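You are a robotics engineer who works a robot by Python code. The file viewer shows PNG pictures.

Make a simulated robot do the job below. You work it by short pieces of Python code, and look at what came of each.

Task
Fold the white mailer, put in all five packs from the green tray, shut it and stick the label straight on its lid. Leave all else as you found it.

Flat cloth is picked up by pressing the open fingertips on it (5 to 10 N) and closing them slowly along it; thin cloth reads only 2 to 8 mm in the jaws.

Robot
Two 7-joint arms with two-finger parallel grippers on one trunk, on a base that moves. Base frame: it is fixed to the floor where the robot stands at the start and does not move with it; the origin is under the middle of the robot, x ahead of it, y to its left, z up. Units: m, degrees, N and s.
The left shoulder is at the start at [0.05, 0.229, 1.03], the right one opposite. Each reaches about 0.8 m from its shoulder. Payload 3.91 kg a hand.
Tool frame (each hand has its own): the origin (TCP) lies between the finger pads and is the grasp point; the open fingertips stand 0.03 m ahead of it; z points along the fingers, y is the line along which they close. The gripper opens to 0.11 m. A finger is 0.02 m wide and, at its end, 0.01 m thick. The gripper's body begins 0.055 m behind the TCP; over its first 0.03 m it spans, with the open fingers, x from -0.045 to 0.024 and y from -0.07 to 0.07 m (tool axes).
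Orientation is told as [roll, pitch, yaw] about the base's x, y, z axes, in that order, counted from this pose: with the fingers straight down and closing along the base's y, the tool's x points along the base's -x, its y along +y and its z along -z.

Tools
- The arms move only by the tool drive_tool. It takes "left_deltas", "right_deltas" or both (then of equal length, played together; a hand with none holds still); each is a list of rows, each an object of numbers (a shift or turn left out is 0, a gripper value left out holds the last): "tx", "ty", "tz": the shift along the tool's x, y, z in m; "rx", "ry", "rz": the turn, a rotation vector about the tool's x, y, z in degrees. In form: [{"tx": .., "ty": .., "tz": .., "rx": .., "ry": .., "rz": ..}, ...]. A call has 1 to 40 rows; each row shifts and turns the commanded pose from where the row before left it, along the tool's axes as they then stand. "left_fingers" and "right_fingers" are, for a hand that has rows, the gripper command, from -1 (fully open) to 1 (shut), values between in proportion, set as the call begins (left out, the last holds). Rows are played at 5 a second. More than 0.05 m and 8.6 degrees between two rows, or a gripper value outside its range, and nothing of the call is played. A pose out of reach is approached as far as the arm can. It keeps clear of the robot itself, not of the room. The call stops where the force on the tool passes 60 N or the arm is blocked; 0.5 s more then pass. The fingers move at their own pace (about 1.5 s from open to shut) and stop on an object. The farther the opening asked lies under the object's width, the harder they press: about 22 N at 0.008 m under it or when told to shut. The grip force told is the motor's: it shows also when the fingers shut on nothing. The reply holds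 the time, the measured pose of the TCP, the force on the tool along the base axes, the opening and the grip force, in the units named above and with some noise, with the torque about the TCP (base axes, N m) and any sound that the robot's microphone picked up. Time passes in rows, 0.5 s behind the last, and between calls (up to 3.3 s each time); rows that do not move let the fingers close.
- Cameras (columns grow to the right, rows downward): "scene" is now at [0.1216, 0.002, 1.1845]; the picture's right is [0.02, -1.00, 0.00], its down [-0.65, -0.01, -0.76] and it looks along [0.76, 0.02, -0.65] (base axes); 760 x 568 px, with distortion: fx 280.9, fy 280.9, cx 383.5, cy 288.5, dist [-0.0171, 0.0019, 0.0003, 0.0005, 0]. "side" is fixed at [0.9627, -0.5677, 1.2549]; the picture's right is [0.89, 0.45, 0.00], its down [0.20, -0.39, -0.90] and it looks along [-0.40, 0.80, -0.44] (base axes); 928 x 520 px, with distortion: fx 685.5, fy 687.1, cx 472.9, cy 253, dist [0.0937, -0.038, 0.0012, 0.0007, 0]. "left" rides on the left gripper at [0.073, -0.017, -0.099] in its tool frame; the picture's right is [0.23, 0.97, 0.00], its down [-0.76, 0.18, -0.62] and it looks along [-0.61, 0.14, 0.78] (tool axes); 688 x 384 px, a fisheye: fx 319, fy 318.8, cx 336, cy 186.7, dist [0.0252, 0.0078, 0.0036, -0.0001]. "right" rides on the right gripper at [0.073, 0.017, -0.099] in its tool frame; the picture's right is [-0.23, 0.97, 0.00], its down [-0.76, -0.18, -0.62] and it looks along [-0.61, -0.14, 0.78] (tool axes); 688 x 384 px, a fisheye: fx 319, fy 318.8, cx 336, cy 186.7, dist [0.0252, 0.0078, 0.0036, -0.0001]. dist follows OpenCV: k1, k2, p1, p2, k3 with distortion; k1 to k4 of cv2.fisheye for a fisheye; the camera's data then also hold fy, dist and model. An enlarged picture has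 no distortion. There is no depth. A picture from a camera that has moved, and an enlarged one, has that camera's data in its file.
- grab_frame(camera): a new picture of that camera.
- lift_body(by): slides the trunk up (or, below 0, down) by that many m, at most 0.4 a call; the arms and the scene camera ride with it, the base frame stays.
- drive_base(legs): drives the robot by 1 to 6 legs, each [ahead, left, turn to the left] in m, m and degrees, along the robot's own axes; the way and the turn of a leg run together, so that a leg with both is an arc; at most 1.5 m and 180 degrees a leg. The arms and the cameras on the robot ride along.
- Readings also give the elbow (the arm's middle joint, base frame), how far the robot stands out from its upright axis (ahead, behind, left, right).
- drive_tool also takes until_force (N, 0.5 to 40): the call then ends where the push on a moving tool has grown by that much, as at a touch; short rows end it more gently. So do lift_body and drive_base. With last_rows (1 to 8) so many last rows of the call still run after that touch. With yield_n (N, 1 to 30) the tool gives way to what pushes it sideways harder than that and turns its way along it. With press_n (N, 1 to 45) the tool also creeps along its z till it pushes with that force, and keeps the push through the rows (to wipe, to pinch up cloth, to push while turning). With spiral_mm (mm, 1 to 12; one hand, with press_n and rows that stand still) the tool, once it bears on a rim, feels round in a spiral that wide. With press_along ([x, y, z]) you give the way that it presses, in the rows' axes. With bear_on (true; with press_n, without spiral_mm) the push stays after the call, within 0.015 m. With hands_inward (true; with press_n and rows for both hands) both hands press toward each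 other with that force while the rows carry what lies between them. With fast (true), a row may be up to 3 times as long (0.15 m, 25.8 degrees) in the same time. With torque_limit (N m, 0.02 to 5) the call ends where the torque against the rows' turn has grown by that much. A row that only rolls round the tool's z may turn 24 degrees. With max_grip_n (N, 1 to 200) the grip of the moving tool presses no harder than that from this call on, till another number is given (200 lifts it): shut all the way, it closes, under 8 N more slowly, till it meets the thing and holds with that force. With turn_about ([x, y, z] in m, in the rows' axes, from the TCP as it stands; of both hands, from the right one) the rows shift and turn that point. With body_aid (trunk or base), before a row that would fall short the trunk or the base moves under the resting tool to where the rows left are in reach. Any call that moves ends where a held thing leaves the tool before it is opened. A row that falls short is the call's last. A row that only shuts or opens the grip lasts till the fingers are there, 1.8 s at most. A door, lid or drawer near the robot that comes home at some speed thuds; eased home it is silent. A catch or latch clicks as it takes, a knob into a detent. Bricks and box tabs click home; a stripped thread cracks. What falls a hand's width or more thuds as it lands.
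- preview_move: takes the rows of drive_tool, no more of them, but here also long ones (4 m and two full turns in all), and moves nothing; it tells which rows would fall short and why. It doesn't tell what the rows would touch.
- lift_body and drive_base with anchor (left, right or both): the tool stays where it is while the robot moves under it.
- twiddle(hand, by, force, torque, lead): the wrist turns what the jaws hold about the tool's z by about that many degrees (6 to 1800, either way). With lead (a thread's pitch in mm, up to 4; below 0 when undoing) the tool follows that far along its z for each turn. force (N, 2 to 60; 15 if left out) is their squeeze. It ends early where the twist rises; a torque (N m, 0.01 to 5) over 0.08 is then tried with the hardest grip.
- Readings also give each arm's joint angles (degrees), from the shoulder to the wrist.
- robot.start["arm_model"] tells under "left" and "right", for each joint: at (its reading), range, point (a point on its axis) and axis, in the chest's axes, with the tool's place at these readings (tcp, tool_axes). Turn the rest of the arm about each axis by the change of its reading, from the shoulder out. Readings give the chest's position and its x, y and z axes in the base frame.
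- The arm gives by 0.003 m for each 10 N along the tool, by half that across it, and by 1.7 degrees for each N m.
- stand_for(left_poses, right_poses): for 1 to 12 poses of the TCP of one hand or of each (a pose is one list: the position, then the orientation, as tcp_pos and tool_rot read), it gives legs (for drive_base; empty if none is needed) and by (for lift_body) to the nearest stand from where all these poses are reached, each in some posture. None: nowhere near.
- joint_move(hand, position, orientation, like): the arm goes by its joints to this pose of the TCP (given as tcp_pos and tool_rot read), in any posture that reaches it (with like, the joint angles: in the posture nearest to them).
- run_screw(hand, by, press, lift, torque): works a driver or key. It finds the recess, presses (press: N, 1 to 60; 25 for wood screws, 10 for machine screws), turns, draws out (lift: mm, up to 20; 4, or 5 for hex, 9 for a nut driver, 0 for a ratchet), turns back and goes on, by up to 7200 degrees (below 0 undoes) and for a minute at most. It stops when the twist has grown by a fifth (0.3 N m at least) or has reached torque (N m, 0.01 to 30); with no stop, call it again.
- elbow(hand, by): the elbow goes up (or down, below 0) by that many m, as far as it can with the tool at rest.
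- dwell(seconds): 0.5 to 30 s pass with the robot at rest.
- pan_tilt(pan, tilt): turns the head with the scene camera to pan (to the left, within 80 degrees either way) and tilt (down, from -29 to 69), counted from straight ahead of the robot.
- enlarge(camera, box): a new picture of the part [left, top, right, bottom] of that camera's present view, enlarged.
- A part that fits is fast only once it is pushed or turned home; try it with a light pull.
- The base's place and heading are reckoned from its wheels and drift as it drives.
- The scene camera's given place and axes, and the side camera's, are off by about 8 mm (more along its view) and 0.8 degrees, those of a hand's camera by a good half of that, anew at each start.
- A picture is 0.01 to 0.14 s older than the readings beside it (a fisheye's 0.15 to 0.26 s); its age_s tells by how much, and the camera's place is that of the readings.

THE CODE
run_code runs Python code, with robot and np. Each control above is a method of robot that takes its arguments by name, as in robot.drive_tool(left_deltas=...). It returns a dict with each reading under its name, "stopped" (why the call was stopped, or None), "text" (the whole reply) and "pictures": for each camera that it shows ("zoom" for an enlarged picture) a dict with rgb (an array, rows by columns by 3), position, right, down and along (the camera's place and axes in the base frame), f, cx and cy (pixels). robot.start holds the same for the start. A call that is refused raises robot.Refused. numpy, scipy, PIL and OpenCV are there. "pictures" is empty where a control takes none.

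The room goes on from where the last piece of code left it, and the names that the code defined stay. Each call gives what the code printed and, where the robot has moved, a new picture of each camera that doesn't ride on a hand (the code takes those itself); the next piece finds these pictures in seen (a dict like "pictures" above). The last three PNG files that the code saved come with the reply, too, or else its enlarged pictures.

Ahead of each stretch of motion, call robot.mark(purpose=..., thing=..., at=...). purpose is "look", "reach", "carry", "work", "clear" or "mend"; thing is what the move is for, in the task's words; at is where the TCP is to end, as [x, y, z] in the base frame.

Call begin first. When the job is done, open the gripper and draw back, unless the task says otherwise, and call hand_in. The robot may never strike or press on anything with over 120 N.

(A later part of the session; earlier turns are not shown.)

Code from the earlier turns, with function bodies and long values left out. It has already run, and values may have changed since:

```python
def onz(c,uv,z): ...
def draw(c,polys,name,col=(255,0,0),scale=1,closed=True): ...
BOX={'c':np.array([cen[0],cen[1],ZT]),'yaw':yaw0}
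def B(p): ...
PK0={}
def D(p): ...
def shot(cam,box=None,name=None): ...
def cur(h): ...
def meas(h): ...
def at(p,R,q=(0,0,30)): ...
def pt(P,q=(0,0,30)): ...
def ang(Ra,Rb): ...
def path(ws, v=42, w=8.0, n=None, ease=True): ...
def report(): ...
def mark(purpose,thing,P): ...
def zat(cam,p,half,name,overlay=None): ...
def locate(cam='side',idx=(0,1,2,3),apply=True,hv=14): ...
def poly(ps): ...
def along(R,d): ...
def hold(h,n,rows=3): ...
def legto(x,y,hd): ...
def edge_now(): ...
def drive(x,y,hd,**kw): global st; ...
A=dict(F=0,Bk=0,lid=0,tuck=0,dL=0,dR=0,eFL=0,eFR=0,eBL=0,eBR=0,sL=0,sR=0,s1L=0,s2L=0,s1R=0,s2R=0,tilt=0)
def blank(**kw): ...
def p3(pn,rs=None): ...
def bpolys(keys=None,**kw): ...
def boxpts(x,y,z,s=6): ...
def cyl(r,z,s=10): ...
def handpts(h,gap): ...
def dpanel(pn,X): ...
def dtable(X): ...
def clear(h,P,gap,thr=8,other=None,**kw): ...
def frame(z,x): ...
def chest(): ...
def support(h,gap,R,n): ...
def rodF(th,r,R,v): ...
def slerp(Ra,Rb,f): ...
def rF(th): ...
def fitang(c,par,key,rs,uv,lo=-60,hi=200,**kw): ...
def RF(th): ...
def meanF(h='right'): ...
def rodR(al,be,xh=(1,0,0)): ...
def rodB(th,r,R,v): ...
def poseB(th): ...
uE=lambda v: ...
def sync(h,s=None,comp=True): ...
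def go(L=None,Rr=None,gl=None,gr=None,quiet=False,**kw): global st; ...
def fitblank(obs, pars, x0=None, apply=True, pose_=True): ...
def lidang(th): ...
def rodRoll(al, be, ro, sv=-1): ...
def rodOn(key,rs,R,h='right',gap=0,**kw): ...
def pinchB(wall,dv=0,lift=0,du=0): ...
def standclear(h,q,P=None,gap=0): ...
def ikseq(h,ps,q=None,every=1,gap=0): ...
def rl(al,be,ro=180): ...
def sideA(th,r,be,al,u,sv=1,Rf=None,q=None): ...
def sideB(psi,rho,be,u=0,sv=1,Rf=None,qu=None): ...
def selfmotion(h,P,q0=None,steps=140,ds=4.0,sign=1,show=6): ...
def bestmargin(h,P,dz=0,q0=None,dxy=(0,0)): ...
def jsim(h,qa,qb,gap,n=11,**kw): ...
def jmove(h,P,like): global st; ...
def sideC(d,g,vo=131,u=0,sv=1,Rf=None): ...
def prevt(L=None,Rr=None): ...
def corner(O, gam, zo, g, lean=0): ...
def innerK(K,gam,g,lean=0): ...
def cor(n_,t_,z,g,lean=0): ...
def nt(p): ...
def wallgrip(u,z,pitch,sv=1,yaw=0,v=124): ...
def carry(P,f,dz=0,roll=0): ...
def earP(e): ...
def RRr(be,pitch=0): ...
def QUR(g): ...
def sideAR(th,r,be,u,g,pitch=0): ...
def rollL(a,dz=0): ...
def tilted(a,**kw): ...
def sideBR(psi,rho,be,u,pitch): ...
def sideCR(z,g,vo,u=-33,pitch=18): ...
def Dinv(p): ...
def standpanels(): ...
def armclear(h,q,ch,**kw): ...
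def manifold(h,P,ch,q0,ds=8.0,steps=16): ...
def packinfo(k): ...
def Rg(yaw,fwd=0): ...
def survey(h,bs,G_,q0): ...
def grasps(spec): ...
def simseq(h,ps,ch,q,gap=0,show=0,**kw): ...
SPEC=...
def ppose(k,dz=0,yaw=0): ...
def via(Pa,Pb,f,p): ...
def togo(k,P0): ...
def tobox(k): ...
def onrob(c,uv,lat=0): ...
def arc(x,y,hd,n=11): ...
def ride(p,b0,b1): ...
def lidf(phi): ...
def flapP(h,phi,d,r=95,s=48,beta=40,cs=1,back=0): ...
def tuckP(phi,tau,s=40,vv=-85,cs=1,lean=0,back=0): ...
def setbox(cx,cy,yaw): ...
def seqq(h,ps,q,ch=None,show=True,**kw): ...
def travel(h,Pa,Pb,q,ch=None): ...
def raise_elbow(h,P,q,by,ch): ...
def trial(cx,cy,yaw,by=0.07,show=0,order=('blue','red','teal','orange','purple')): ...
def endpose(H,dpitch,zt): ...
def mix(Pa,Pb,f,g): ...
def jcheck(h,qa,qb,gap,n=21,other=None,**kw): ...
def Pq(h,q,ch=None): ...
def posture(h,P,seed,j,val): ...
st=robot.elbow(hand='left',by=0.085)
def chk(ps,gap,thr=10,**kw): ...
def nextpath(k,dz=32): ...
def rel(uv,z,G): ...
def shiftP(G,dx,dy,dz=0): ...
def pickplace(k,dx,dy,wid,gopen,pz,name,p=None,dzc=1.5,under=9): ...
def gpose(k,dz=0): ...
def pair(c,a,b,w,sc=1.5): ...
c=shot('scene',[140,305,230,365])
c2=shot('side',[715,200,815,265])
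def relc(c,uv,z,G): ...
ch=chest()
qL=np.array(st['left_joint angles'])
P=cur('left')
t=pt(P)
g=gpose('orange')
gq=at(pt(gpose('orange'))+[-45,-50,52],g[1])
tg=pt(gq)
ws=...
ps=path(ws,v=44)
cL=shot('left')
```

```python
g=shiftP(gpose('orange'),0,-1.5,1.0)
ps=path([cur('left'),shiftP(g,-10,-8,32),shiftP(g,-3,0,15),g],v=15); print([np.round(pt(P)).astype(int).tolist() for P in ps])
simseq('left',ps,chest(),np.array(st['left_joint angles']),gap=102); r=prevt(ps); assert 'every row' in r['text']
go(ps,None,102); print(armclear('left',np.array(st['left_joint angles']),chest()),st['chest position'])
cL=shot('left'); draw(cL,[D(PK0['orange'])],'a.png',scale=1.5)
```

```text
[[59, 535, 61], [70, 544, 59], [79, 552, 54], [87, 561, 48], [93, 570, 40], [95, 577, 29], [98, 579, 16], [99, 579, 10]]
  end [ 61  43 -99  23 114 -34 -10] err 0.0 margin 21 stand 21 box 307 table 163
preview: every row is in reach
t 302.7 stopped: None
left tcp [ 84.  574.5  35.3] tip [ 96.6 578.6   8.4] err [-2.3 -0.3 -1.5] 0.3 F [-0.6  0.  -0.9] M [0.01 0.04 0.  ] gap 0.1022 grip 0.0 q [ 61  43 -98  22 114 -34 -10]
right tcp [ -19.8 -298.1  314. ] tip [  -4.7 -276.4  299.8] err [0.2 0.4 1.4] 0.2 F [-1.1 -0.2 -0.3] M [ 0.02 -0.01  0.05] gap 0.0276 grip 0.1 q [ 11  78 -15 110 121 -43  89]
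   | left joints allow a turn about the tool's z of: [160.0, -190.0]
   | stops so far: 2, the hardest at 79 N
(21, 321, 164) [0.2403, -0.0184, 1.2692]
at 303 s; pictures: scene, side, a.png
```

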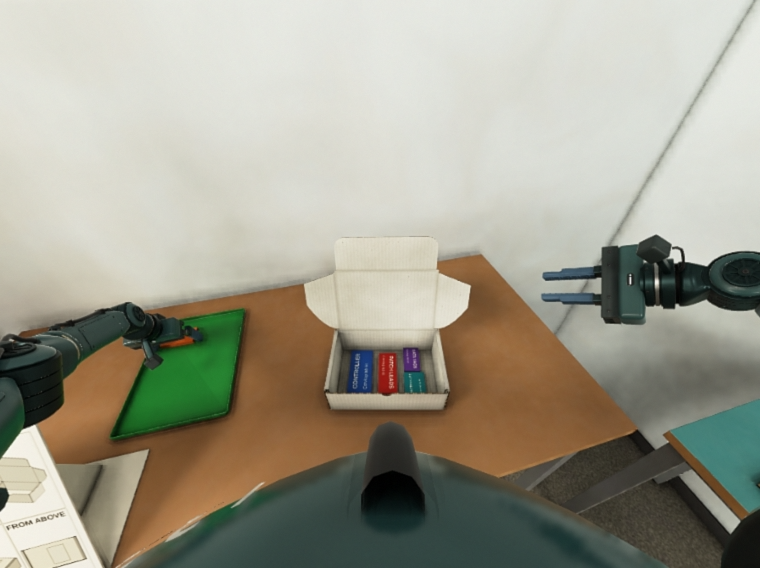

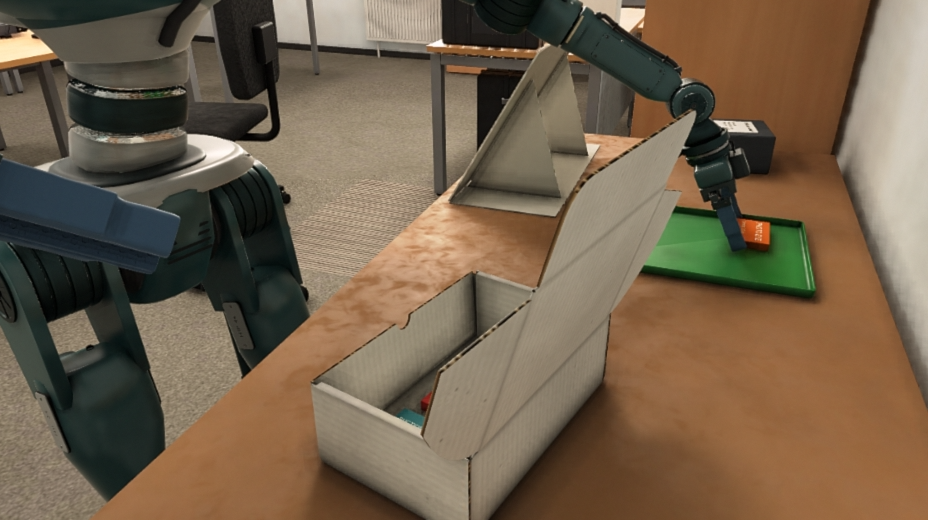

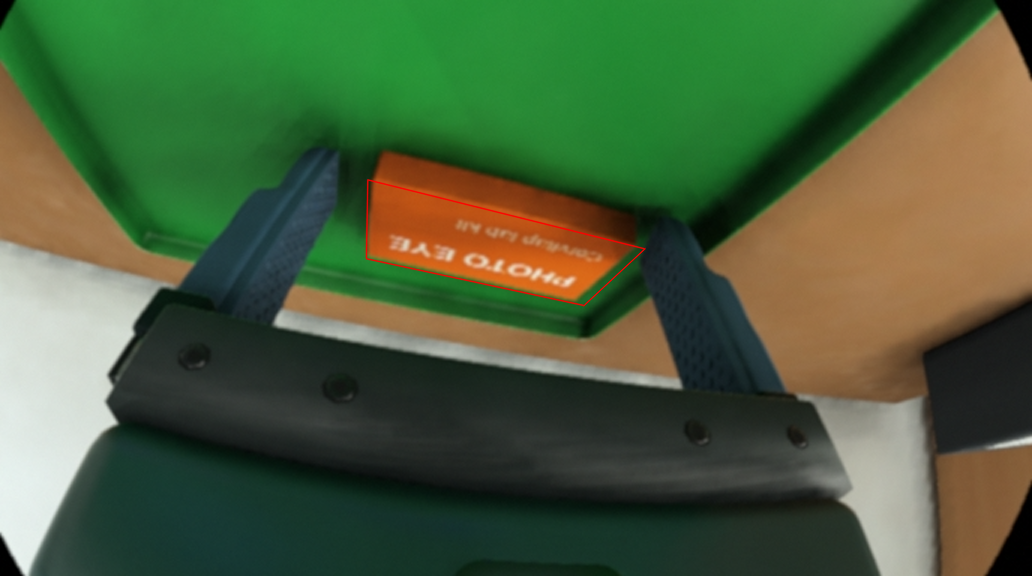

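```python
go([cur('left')],None,75)
assert abs(st['left_finger_gap']*1000-84.5)<4 and st['left_grip_force']>8
zoff=pt(meas('left'))[2]-2.2
p=at([8,32,15.3+zoff+1.5],Rg(0,26.5)); G=cur('left'); t=pt(p)
ws=[G,shiftP(G,-6,-4,28),via(G,p,0.15,[56,520,66]),via(G,p,0.4,[18,380,100]),via(G,p,0.75,[2,190,122]),via(G,p,0.97,[t[0],t[1]+22,122]),at([t[0],t[1],100],p[1]),shiftP(p,0,0,6)]
ps=path(ws,v=44)+[p]; print([np.round(pt(P)).astype(int).tolist() for P in ps]); chk(ps,85,thr=12)
simseq('left',ps,chest(),np.array(st['left_joint angles']),gap=85)
```

```text
t 303.5 stopped: None
left tcp [ 84.1 574.4  35.3] tip [ 96.8 578.5   8.4] err [-2.1 -0.5 -1.5] 0.2 F [1.4 0.2 0.8] M [0.01 0.01 0.  ] gap 0.0845 grip 21.5 q [ 61  43 -98  22 114 -34 -10]
right tcp [ -19.8 -298.1  313.9] tip [  -4.7 -276.4  299.7] err [0.2 0.4 1.3] 0.2 F [0.2 0.1 0.2] M [ 0.01  0.04 -0.01] gap 0.0276 grip 0.0 q [ 11  78 -15 110 121 -43  89]
   | left_mean force: [-0.01, 0.01, 0.36]
   | right_mean force: [0.0, 0.15, -0.2]
   | left joints allow a turn about the tool's z of: [160.0, -190.0]
   | stops so far: 2, the hardest at 79 N
[[96, 575, 33], [74, 549, 56], [53, 514, 68], [39, 475, 80], [28, 435, 90], [20, 394, 98], [14, 352, 105], [9, 310, 111], [5, 268, 117], [3, 225, 121], [2, 183, 122], [4, 140, 122], [6, 97, 122], [8, 54, 122], [8, 32, 91], [8, 32, 48], [8, 32, 29], [8, 32, 23]]
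  end [  67   16 -108   88   38  -64   92] err 0.1 margin 31 stand 32 box 92 table 176
at 304 s; pictures: scene, side
```

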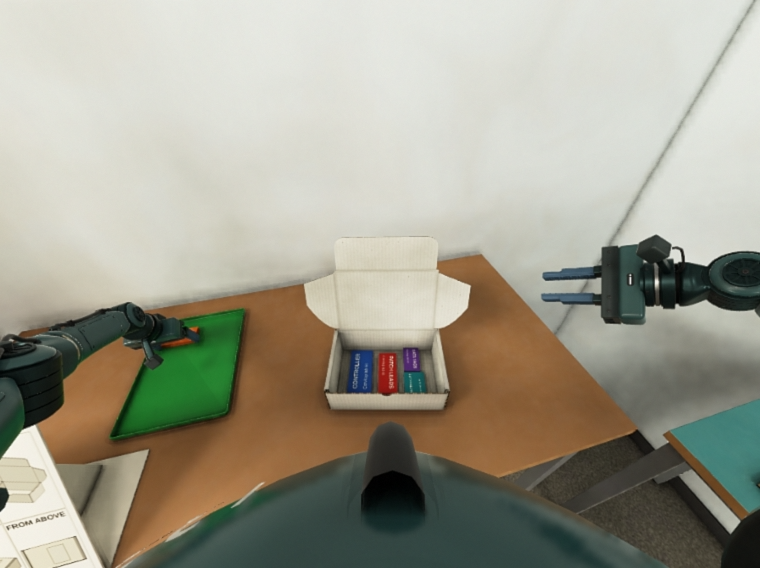

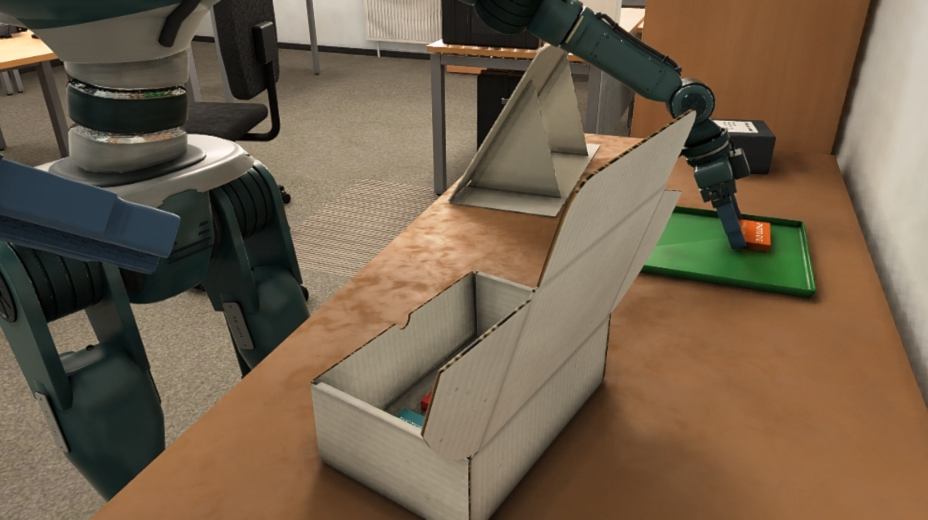

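```python
mark('carry','orange pack',p); go(ps)
cL=shot('left',None,'a.png'); cS=shot('scene',[315,335,455,425],'b.png')
```

```text
t 307.6 stopped: None
left tcp [-7.1 33.  50.8] tip [ 6.3 33.  24. ] err [-1.7  1.   0.9] 0.1 F [-0.5 -0.5 -0.9] M [0.   0.   0.01] gap 0.0845 grip 21.9 q [  74   14 -117   88   42  -60   98]
right tcp [ -19.7 -298.1  314. ] tip [  -4.6 -276.5  299.8] err [0.3 0.4 1.4] 0.2 F [1.  0.8 0. ] M [0.03 0.01 0.03] gap 0.0276 grip 0.0 q [ 11  78 -15 110 121 -43  89]
   | left joints allow a turn about the tool's z of: [290.0, -140.0]
   | stops so far: 2, the hardest at 79 N
at 308 s; pictures: scene, side, a.png, b.png
```

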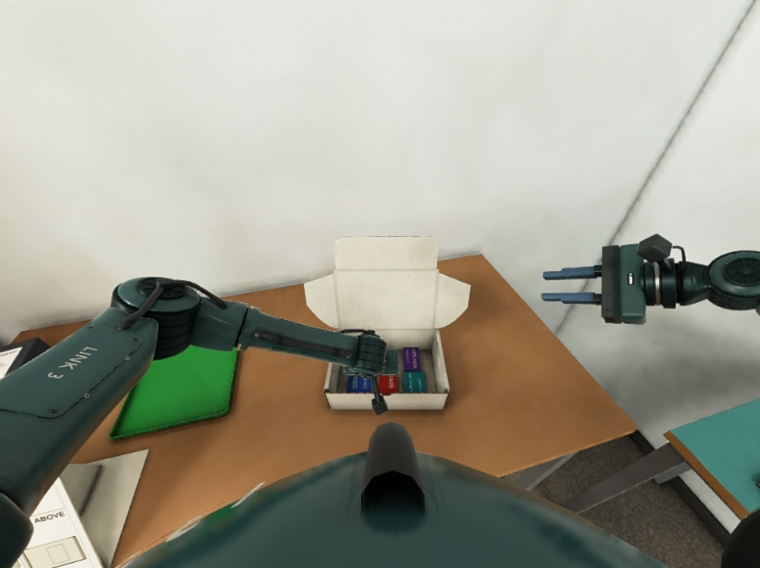

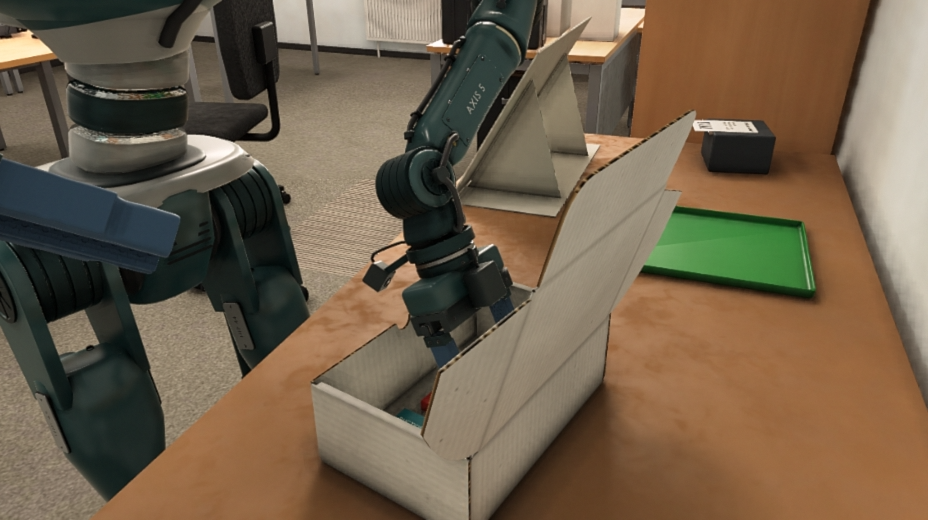

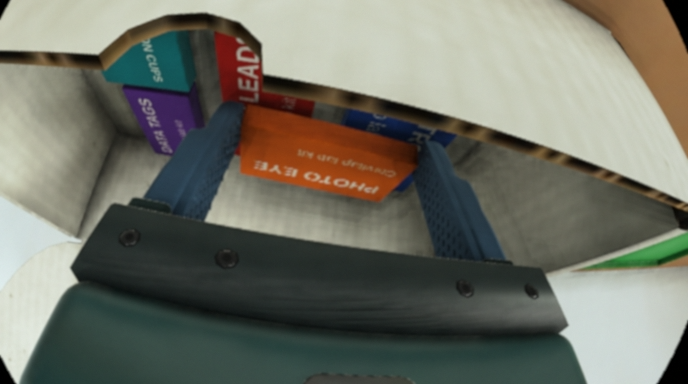

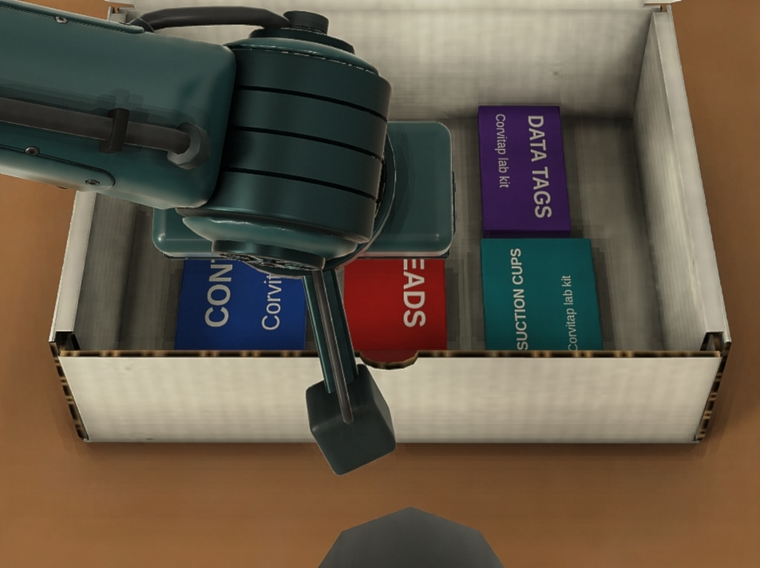

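```python
obs=[(cS,'F',(82.5,124.5),(59,352)),(cS,'F',(82.5,-124.5),(722,355)),(cS,'F',(0,124.5),(87,439)),(cS,'F',(0,-124.5),(699,442))]
fitblank(obs,[]); print(BOX)
c1=shot('scene',[295,228,485,345]); draw(c1,bpolys(['lid','dL','dR','tuck']),'a.png')
c2=shot('side',[400,100,760,470]); draw(c2,bpolys(['lid','dL','dR','tuck','Bk']),'b.png')
c3=shot('right'); draw(c3,bpolys(['lid','dL','dR','tuck']),'c.png',scale=1.5)
```

```text
[-0.5 -0.3  0. ] {} res mm [ 1.1  0.5 -0.4  0.4  2.9  0.1 -3.6  0.2]
{'c': array([ 0.7193, -0.0805,  0.7998]), 'yaw': np.float64(-7.759928908624629)}
at 308 s; pictures: a.png, b.png, c.png
```

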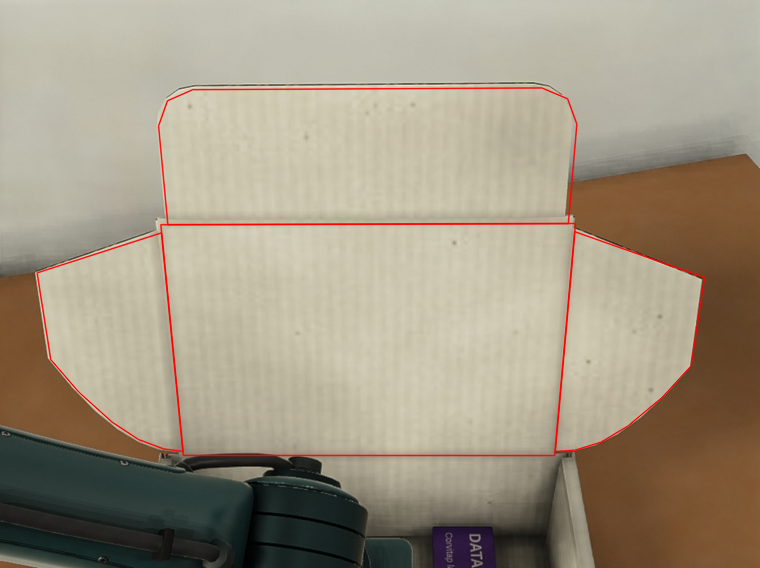

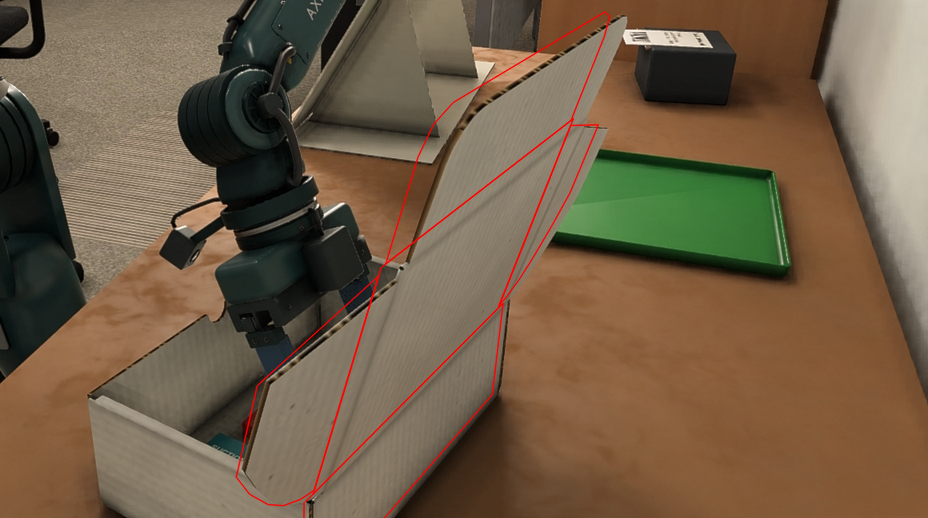

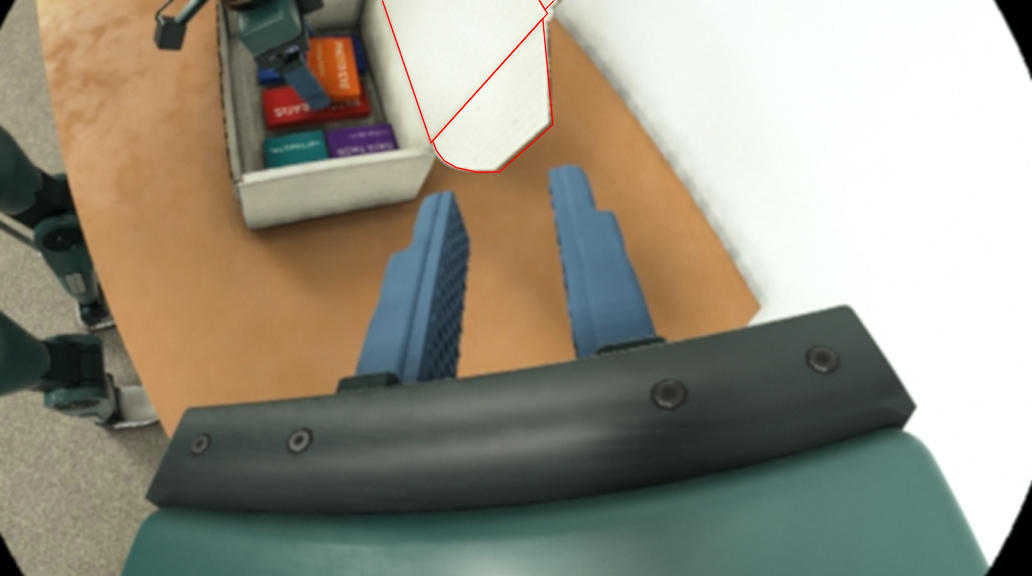

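```python
obs=[(c1,'dL',(128,74),(36,272)),(c1,'dL',(70,74),(48,358)),(c1,'dR',(128,74),(704,278)),(c1,'dR',(70,74),(691,366)),(c1,'tuck',(78,92),(195,86)),(c1,'tuck',(78,-92),(537,84)),
(c2,'dR',(128,74),(268,382)),(c2,'dR',(70,74),(246,470)),(c2,'dL',(128,74),(605,128)),(c2,'tuck',(78,92),(619,17)),(c2,'tuck',(78,-92),(478,107)),(c2,'lid',(158,-116),(402,268))]
A['Bk']=88.5
fitblank(obs,['lid','tuck','dL','dR'],pose_=False)
draw(c1,bpolys(['lid','dL','dR','tuck']),'a.png'); draw(c2,bpolys(['lid','dL','dR','tuck','Bk']),'b.png')
bl=blank(); print(bl['lid'][:3],bl['tuck'][:3])
```

```text
[] {'lid': -15.5, 'tuck': 2.4, 'dL': 2.4, 'dR': 9.6} res mm [ 1.6 -1.8  1.7 -0.2 -1.3 -2.4 -0.7 -0.9 -0.1 -1.2  1.  -1.1 -2.2  2.  -4.5  2.1 -1.2 -0.9  0.6  0.7 -2.6  2.  -2.3  3.9]
(array([83.1465,  0.    , 83.4719]), array([0.2918, 0.    , 0.9565]), array([0., 1., 0.])) (array([129.2535,   0.    , 234.5948]), array([0.252 , 0.    , 0.9677]), array([0., 1., 0.]))
at 308 s; pictures: a.png, b.png
```

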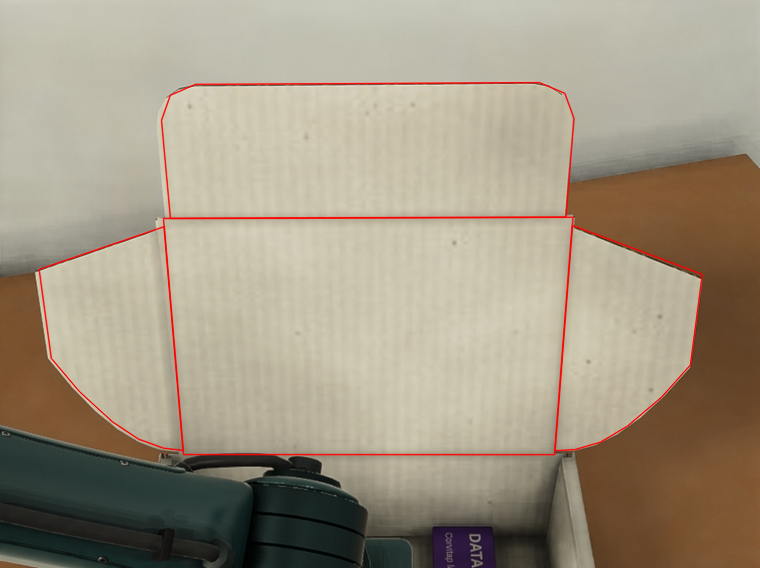

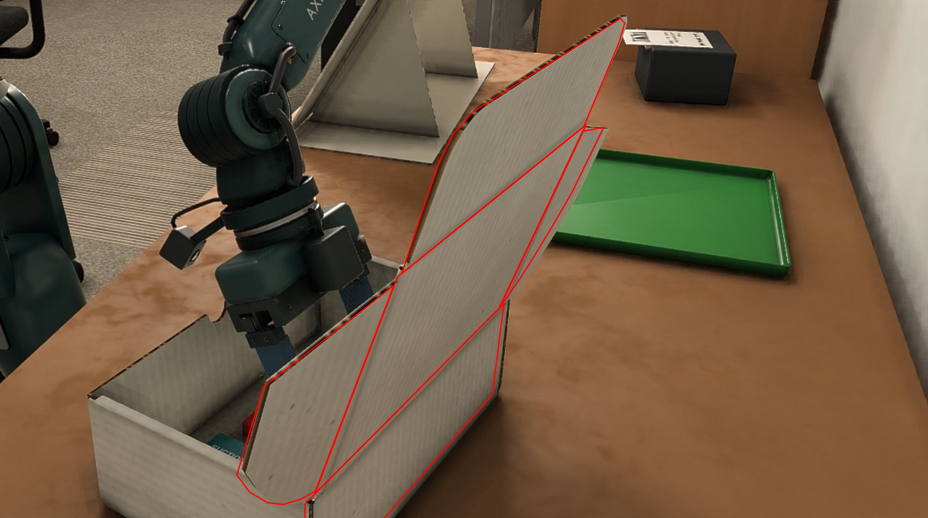

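```python
HNG=np.array([82.5,0,83.5])
def tP(phi,tau,back=0): return tuckP(phi,tau,s=33,vv=-74,lean=17,back=back)
seqT=[(107,2.4),(98,2.4),(88,2.4),(78,2.4),(70,5),(72,20),(77,38),(83,56),(88,74),(91,92),(93,113)]
qR=np.array(st['right_joint angles']); R0_=cur('right'); Lh=cur('left')
app=path([R0_,via(R0_,tP(107,2.4),0.75,[105,-190,300]),tP(107,2.4,55),tP(107,2.4)],v=35,w=7.5)
print(len(app)); o=seqq('right',app,qR)
for P in app: print(np.round(pt(P)),clear('right',P,28,thr=12))
o=seqq('right',[tP(*x) for x in seqT],o[-1])
for ph,ta in seqT:
    print(ph,ta,[x for x in clear('right',tP(ph,ta),3,thr=20,lid=91.5-ph,tuck=ta) if not x.endswith('tuck 0') and not x.startswith(('f-/tuck','f+/tuck'))],[x for x in clear('left',Lh,85,thr=40,lid=91.5-ph,tuck=ta) if any(k in x for k in('/lid','/tuck','/dL','/dR'))])
```

```text
11
    [ 19  73 -19 106 119 -49  92] err 0 mg 38 stand  elbow [ 0.1  -0.52 -0.09] wrist [ 0.39 -0.43 -0.06]
    [ 30  65 -24  98 116 -59  97] err 0 mg 46 stand  elbow [ 0.14 -0.51 -0.11] wrist [ 0.42 -0.43 -0.06]
    [ 38  58 -29  90 116 -67 100] err 0 mg 48 stand  elbow [ 0.17 -0.49 -0.12] wrist [ 0.46 -0.43 -0.06]
    [ 45  52 -32  81 116 -73 103] err 0 mg 42 stand  elbow [ 0.2  -0.47 -0.13] wrist [ 0.49 -0.42 -0.07]
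    [ 51  45 -35  72 117 -78 105] err 0 mg 37 stand  elbow [ 0.24 -0.44 -0.13] wrist [ 0.53 -0.41 -0.07]
    [ 56  39 -37  61 117 -84 106] err 0 mg 31 stand  elbow [ 0.27 -0.41 -0.13] wrist [ 0.56 -0.4  -0.08]
    [ 62  31 -39  48 118 -88 105] err 0 mg 27 stand  elbow [ 0.3  -0.38 -0.12] wrist [ 0.6  -0.38 -0.09]
    [ 67  23 -41  32 117 -93 102] err 0 mg 22 stand  elbow [ 0.32 -0.34 -0.1 ] wrist [ 0.62 -0.36 -0.11]
    [ 72  15 -42  17 117 -95  98] err 0 mg 15 stand  elbow [ 0.34 -0.3  -0.08] wrist [ 0.64 -0.33 -0.13]
    [ 68  14 -42  23 117 -91 101] err 0 mg 21 stand  elbow [ 0.34 -0.29 -0.1 ] wrist [ 0.64 -0.3  -0.13]
    [ 67  14 -42  27 117 -89 102] err 0 mg 25 stand  elbow [ 0.34 -0.29 -0.11] wrist [ 0.63 -0.28 -0.14]
[   7. -272.  298.] []
[  28. -262.  298.] []
[  47. -249.  298.] []
[  66. -233.  299.] []
[  83. -215.  299.] []
[ 100. -196.  300.] []
[ 119. -174.  297.] []
[ 136. -149.  289.] []
[ 141. -119.  280.] []
[139. -88. 270.] ['f-/tuck 12']
[137. -74. 267.] ['f+/tuck 12']
    [ 67  14 -42  27 117 -89 102] err 0 mg 25 stand  elbow [ 0.34 -0.29 -0.11] wrist [ 0.63 -0.28 -0.14]
    [ 56  23 -39  53 116 -80 105] err 0 mg 35 stand  elbow [ 0.3  -0.34 -0.15] wrist [ 0.59 -0.28 -0.13]
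    [ 48  29 -37  71 115 -73 103] err 0 mg 42 stand  elbow [ 0.27 -0.37 -0.17] wrist [ 0.55 -0.28 -0.13]
    [ 40  34 -34  84 113 -67  98] err 0 mg 48 stand  elbow [ 0.23 -0.39 -0.19] wrist [ 0.51 -0.28 -0.13]
    [ 33  37 -31  94 111 -61  90] err 0 mg 50 stand  elbow [ 0.2  -0.41 -0.21] wrist [ 0.47 -0.28 -0.15]
    [ 28  36 -29  96 109 -58  77] err 0 mg 48 stand  elbow [ 0.19 -0.41 -0.22] wrist [ 0.45 -0.28 -0.16]
    [ 26  34 -26  96 108 -56  63] err 0 mg 48 stand  elbow [ 0.18 -0.4  -0.23] wrist [ 0.45 -0.28 -0.17]
    [ 25  31 -24  93 109 -56  48] err 0 mg 51 stand  elbow [ 0.18 -0.38 -0.24] wrist [ 0.46 -0.28 -0.18]
    [ 23  27 -21  89 110 -57  31] err 0 mg 50 stand  elbow [ 0.18 -0.36 -0.25] wrist [ 0.46 -0.28 -0.2 ]
    [ 22  23 -17  84 112 -60  10] err 0 mg 46 stand  elbow [ 0.18 -0.34 -0.26] wrist [ 0.47 -0.28 -0.23]
    [ 22  17 -13  76 115 -65 -16] err 0 mg 40 stand  elbow [ 0.18 -0.32 -0.27] wrist [ 0.48 -0.28 -0.26]
107 2.4 [] []
98 2.4 [] []
88 2.4 [] []
78 2.4 [] []
70 5 [] []
72 20 [] []
77 38 [] []
83 56 [] []
88 74 ['body/dR 14'] []
91 92 ['body/dR 6'] []
93 113 ['f-/lid 16', 'body/dR 0'] []
at 308 s; pictures: none, as the robot has not moved
```

```python
for s_,ln in((44,20),(46,22),(48,18)):
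    def tP(phi,tau,back=0): return tuckP(phi,tau,s=s_,vv=-74,lean=ln,back=back)
    print(s_,ln); q=travel('right',R0_,tP(107,2.4,48),qR); seqq('right',[tP(107,2.4,48),tP(107,2.4)],q)
    for ph,ta in seqT[-3:]:
        print(ph,ta,[x for x in clear('right',tP(ph,ta),3,thr=25,lid=91.5-ph,tuck=ta) if not x.startswith(('f-/tuck','f+/tuck'))],[x for x in clear('right',tP(ph,ta),45,thr=12,lid=91.5-ph,tuck=ta) if not x.startswith(('f-/tuck','f+/tuck'))])
```

```text
44 20
    [ 74  14 -43  16 115 -97  99] err 0 mg 14 stand  elbow [ 0.35 -0.29 -0.07] wrist [ 0.64 -0.32 -0.1 ]
    [ 69  14 -43  26 115 -90 104] err 0 mg 24 stand  elbow [ 0.34 -0.29 -0.09] wrist [ 0.64 -0.28 -0.12]
88 74 [] []
91 92 ['body/dR 21'] []
93 113 ['body/dR 11'] ['body/dR 11']
46 22
    [ 76  14 -43  15 113 -97  99] err 0 mg 13 stand  elbow [ 0.35 -0.29 -0.06] wrist [ 0.65 -0.32 -0.09]
    [ 70  13 -43  26 113 -90 104] err 0 mg 24 stand  elbow [ 0.34 -0.29 -0.09] wrist [ 0.64 -0.28 -0.11]
88 74 [] []
91 92 [] []
93 113 ['body/dR 16'] []
48 18
    [ 74  15 -42  16 116 -96  99] err 0 mg 14 stand  elbow [ 0.35 -0.29 -0.07] wrist [ 0.64 -0.33 -0.11]
    [ 69  14 -42  26 116 -90 103] err 0 mg 24 stand  elbow [ 0.34 -0.29 -0.1 ] wrist [ 0.64 -0.28 -0.12]
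88 74 [] []
91 92 ['body/dR 21'] []
93 113 ['body/dR 12'] ['body/dR 12']
at 308 s; pictures: none, as the robot has not moved
```

```python
def tP(phi,tau,back=0): return tuckP(phi,tau,s=46,vv=-74,lean=22,back=back)
T0=tP(106.5,2.4); R0_=cur('right')
app=path([R0_,via(R0_,T0,0.8,[112,-175,312]),tP(106.5,2.4,52),T0],v=33,w=7.5)
for P in app: print(np.round(pt(P)),clear('right',P,40,thr=15))
seqq('right',app[-5:],travel('right',R0_,app[-5],qR))
Lh=cur('left'); Ls=[shiftP(Lh,0,0,-d) for d in(1.5,3,4.5,5.5)]
r=prevt(Ls,app); assert 'every row' in r['text']
mark('reach','tuck flap of the mailer',T0); go(Ls,app,None,40)
c3=shot('right'); draw(c3,bpolys(['lid','dR','tuck']),'a.png',scale=1.5)
```

```text
[   8. -270.  301.] []
[  30. -257.  305.] []
[  50. -242.  308.] []
[  69. -224.  309.] []
[  87. -206.  310.] []
[ 103. -186.  311.] []
[ 121. -165.  311.] []
[ 138. -142.  305.] []
[ 143. -114.  296.] []
[141. -86. 285.] []
[139. -74. 280.] []
    [ 65  30 -41  49 115 -89 109] err 0 mg 26 stand  elbow [ 0.3  -0.37 -0.1 ] wrist [ 0.6  -0.36 -0.06]
    [ 70  22 -42  33 114 -93 105] err 0 mg 22 stand  elbow [ 0.33 -0.33 -0.08] wrist [ 0.63 -0.34 -0.08]
    [ 74  15 -43  21 114 -95 102] err 0 mg 19 stand  elbow [ 0.34 -0.3  -0.07] wrist [ 0.64 -0.32 -0.09]
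    [ 71  14 -43  25 114 -92 104] err 0 mg 23 stand  elbow [ 0.34 -0.29 -0.08] wrist [ 0.64 -0.29 -0.1 ]
    [ 70  14 -43  28 114 -90 105] err 0 mg 25 stand  elbow [ 0.34 -0.29 -0.09] wrist [ 0.64 -0.28 -0.11]
preview: every row is in reach
t 310.2 stopped: None
left tcp [-5.2 34.2 46.5] tip [ 8.2 34.2 19.7] err [-0.3  1.9  2.1] 0.1 F [-0.7  1.5  4.3] M [-0.01 -0.05  0.05] gap 0.0845 grip 21.8 q [  74   14 -117   88   42  -60   98]
right tcp [ 142.5 -101.5  291.1] tip [139.7 -73.7 280.1] err [1.2 0.3 0.6] 0.2 F [-0.9  0.4  0.4] M [ 0.03 -0.02  0.01] gap 0.0396 grip 0.0 q [ 71  13 -42  25 112 -91 104]
   | left joints allow a turn about the tool's z of: [290.0, -140.0]
   | right joints allow a turn about the tool's z of: [70.0, -270.0]
   | stops so far: 2, the hardest at 79 N
at 310 s; pictures: scene, side, a.png
```

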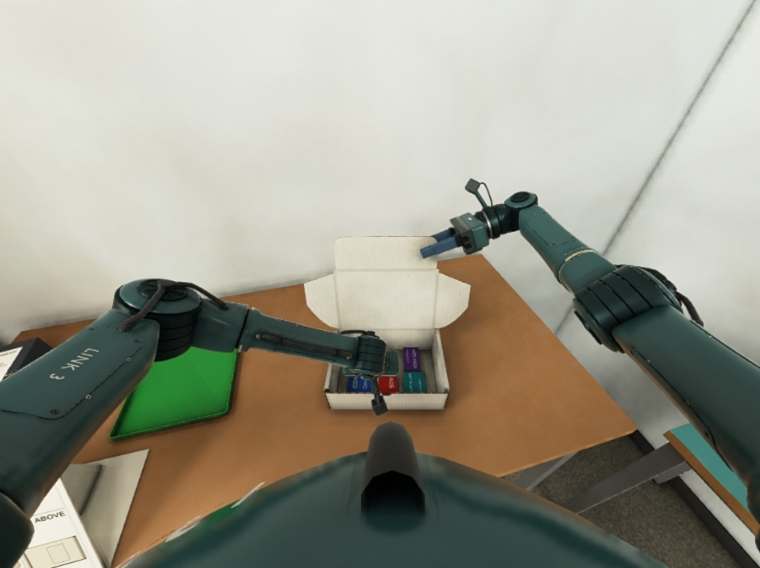

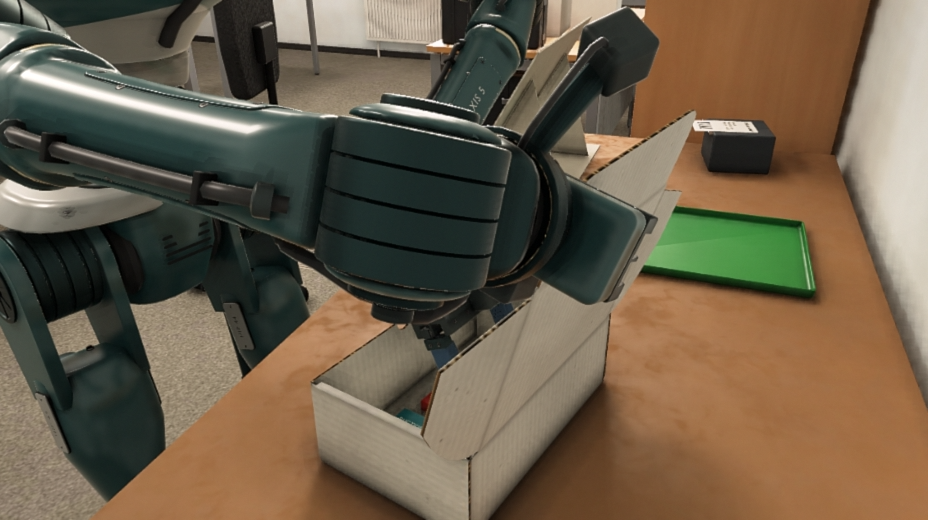

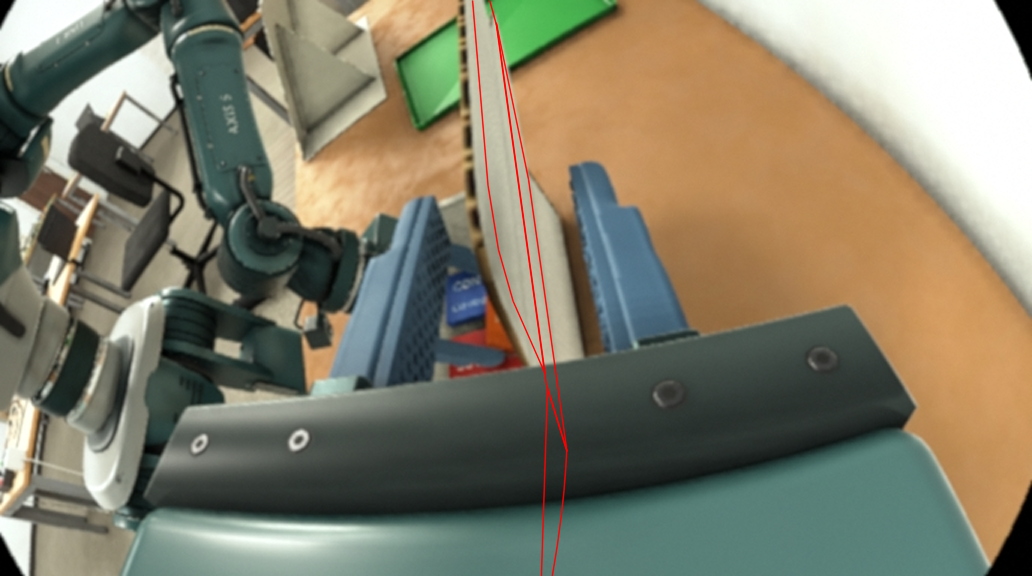

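```python
Lh=cur('left'); T1=tP(105.5,2.4)
mark('work','tuck flap of the mailer',tP(93,113)); go([shiftP(Lh,0,0,-3.2)]*5,[T1]*5,None,0)
```

```text
t 311.8 stopped: None
left tcp [-5.  34.1 46.4] tip [ 8.5 34.  19.6] err [-0.2  1.7  5.2] 0.3 F [-1.8  1.1 10.8] M [ 0.08 -0.1   0.06] gap 0.0845 grip 21.7 q [  74   14 -117   88   42  -60   98]
right tcp [ 138.7 -101.3  290.2] tip [136.1 -73.5 279.2] err [ 1.   0.5 -1.3] 0.3 F [-1.   0.4  0. ] M [-0.03  0.09 -0.02] gap 0.0022 grip 21.6 q [ 69  14 -41  30 112 -90 105]
   | left_mean force: [-1.4, 2.12, 10.53]
   | right_mean force: [-0.36, 0.44, 0.01]
   | left joints allow a turn about the tool's z of: [290.0, -140.0]
   | right joints allow a turn about the tool's z of: [70.0, -270.0]
   | stops so far: 2, the hardest at 79 N
at 312 s; pictures: scene, side
```

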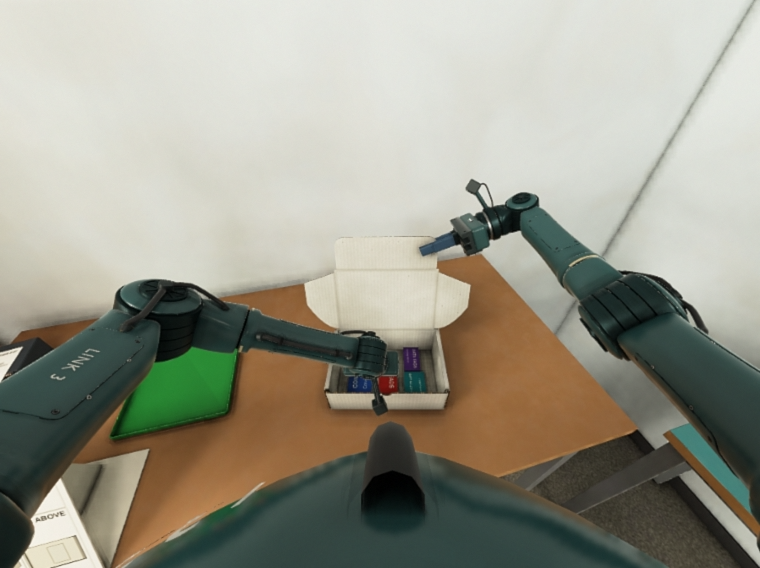

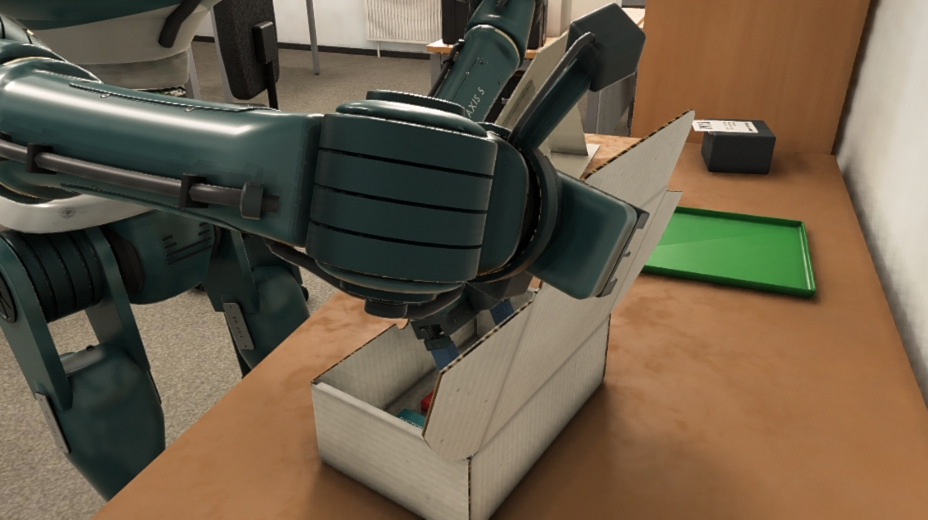

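```python
from scipy.interpolate import PchipInterpolator
def seqpath(seq,f,n):
    S=np.array(seq,float); P=[f(*x) for x in seq]; d=[max(np.linalg.norm(b[0]-a[0])/30,ang(a[1],b[1])/7) for a,b in zip(P,P[1:])]; s=np.r_[0,np.cumsum(d)]; I=PchipInterpolator(s,S)
    wt=np.ones(n); wt[0]=0.6; wt[-1]=0.6; return [f(*I(min(x,s[-1]))) for x in np.cumsum(wt)/wt.sum()*s[-1]]
ps=seqpath([(105.5,2.4),(98,2.4),(88,2.4),(78,2.4),(70,5),(72,20),(77,38)],tP,12)
print([round(ang(a[1],b[1]),1) for a,b in zip([cur('right')]+ps,ps)])
go(None,ps)
c1=shot('scene',[295,228,525,420]); draw(c1,bpolys(['lid','dL','dR','tuck','F'],lid=91.5-77,tuck=38),'a.png')
```

```text
[np.float64(3.4), np.float64(5.7), np.float64(5.7), np.float64(5.8), np.float64(5.8), np.float64(6.1), np.float64(5.4), np.float64(4.4), np.float64(6.7), np.float64(6.0), np.float64(5.7), np.float64(3.4)]
t 314.6 stopped: None
left tcp [-4.4 31.5 46.3] tip [ 9.1 31.5 19.5] err [ 0.4 -0.8  5.1] 0.2 F [-0.3  1.8  8.3] M [ 0.06 -0.11  0.03] gap 0.0845 grip 22.2 q [  74   14 -117   88   42  -60   98]
right tcp [   0.8 -102.2  276.3] tip [  9.6 -74.5 269. ] err [-1.7 -0.4  2.8] 0.6 F [-2.8 -0.4  3.8] M [-0.09  0.21 -0.02] gap 0.0026 grip 22.1 q [ 26  40 -29 104 103 -49  73]
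   | right joints allow a turn about the tool's z of: [140.0, -240.0]
   | stops so far: 2, the hardest at 79 N
at 315 s; pictures: scene, side, a.png
```

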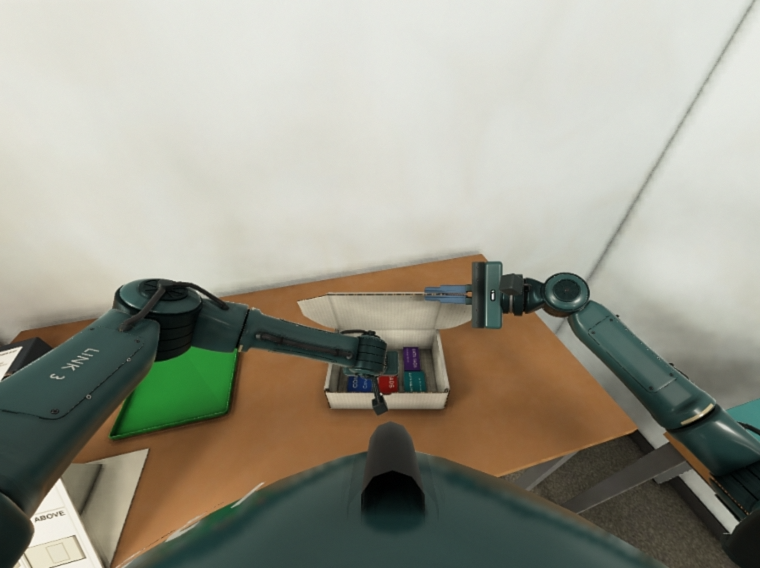

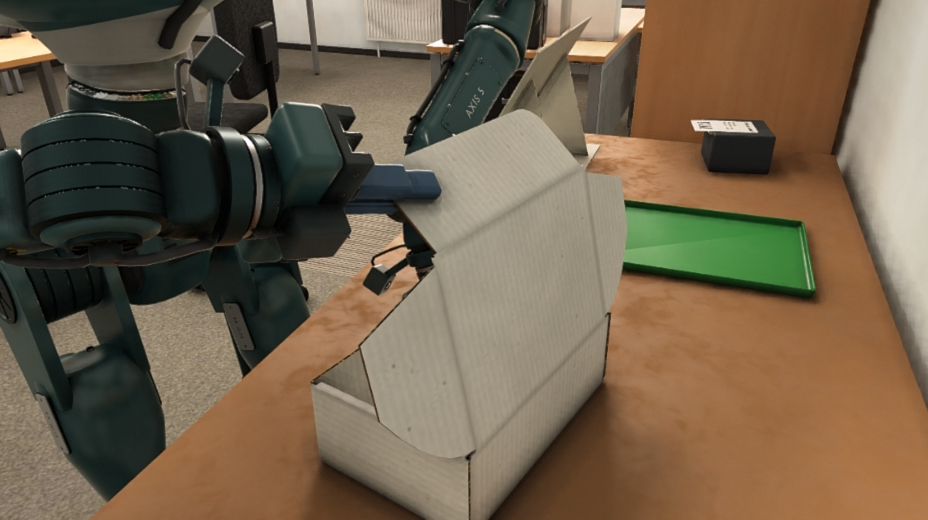

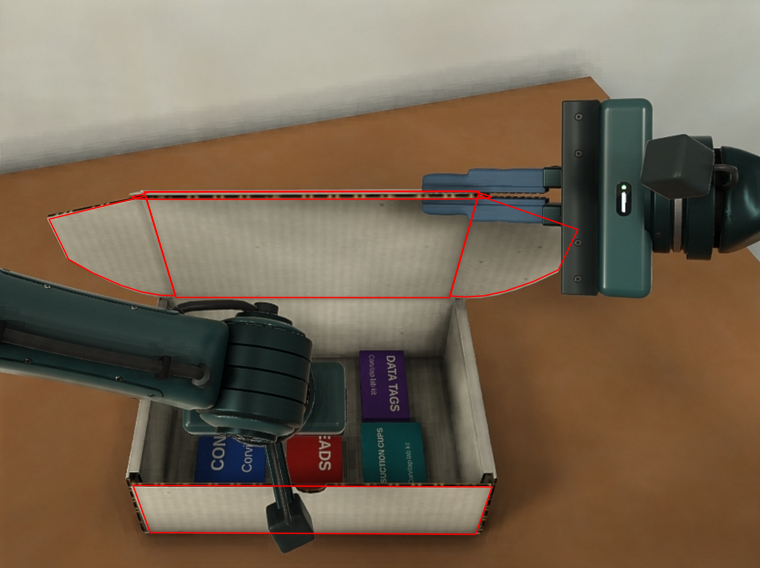

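```python
sq=[(77,38),(81,56),(84,74),(86,92),(87,114)]
for ph,ta in sq: print(ph,ta,[x for x in clear('left',cur('left'),85,thr=45,lid=91.5-ph,tuck=ta) if any(k in x for k in('/lid','/tuck','/dL','/dR'))])
ps=seqpath(sq,tP,10); print([round(ang(a[1],b[1]),1) for a,b in zip([cur('right')]+ps,ps)])
seqq('right',ps[1::2],np.array(st['right_joint angles']))
go(None,ps)
c1=shot('scene',[295,228,525,420]); draw(c1,bpolys(['lid','dL','dR','tuck','F'],lid=91.5-87,tuck=114),'a.png')
```

```text
77 38 []
81 56 ['wrist/tuck 44']
84 74 ['wrist/tuck 38']
86 92 ['wrist/tuck 33']
87 114 ['wrist/tuck 31']
[np.float64(4.3), np.float64(7.2), np.float64(7.2), np.float64(7.2), np.float64(7.2), np.float64(7.1), np.float64(7.2), np.float64(7.2), np.float64(7.1), np.float64(4.3)]
    [ 22  37 -26 102 104 -47  56] err 0 mg 42 stand  elbow [ 0.16 -0.41 -0.23] wrist [ 0.43 -0.27 -0.17]
    [ 18  32 -22 100 107 -47  35] err 0 mg 44 stand  elbow [ 0.15 -0.39 -0.25] wrist [ 0.42 -0.27 -0.2 ]
    [ 15  26 -17  95 110 -50  13] err 0 mg 49 stand  elbow [ 0.14 -0.36 -0.27] wrist [ 0.43 -0.27 -0.23]
    [ 14  20 -13  88 114 -56  -9] err 0 mg 43 stand  elbow [ 0.14 -0.33 -0.28] wrist [ 0.43 -0.27 -0.26]
    [ 15  16 -11  82 117 -62 -26] err 0 mg 39 stand  elbow [ 0.14 -0.31 -0.28] wrist [ 0.44 -0.27 -0.28]
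t 316.9 stopped: None
left tcp [-4.3 31.2 46.2] tip [ 9.2 31.2 19.4] err [ 0.6 -1.1  5. ] 0.2 F [-1.   0.9 10.6] M [ 0.07 -0.09  0.02] gap 0.0845 grip 21.9 q [  73   14 -117   87   42  -60   98]
right tcp [  22.2 -102.2  218.8] tip [ 32.1 -74.4 224. ] err [-1.  -0.4  3.5] 0.5 F [-1.4 -0.7  5.4] M [-0.14 -0.07  0.3 ] gap 0.0021 grip 22.1 q [ 15  16 -11  82 118 -62 -27]
   | right joints allow a turn about the tool's z of: [220.0, -150.0]
   | stops so far: 2, the hardest at 79 N
at 317 s; pictures: scene, side, a.png
```

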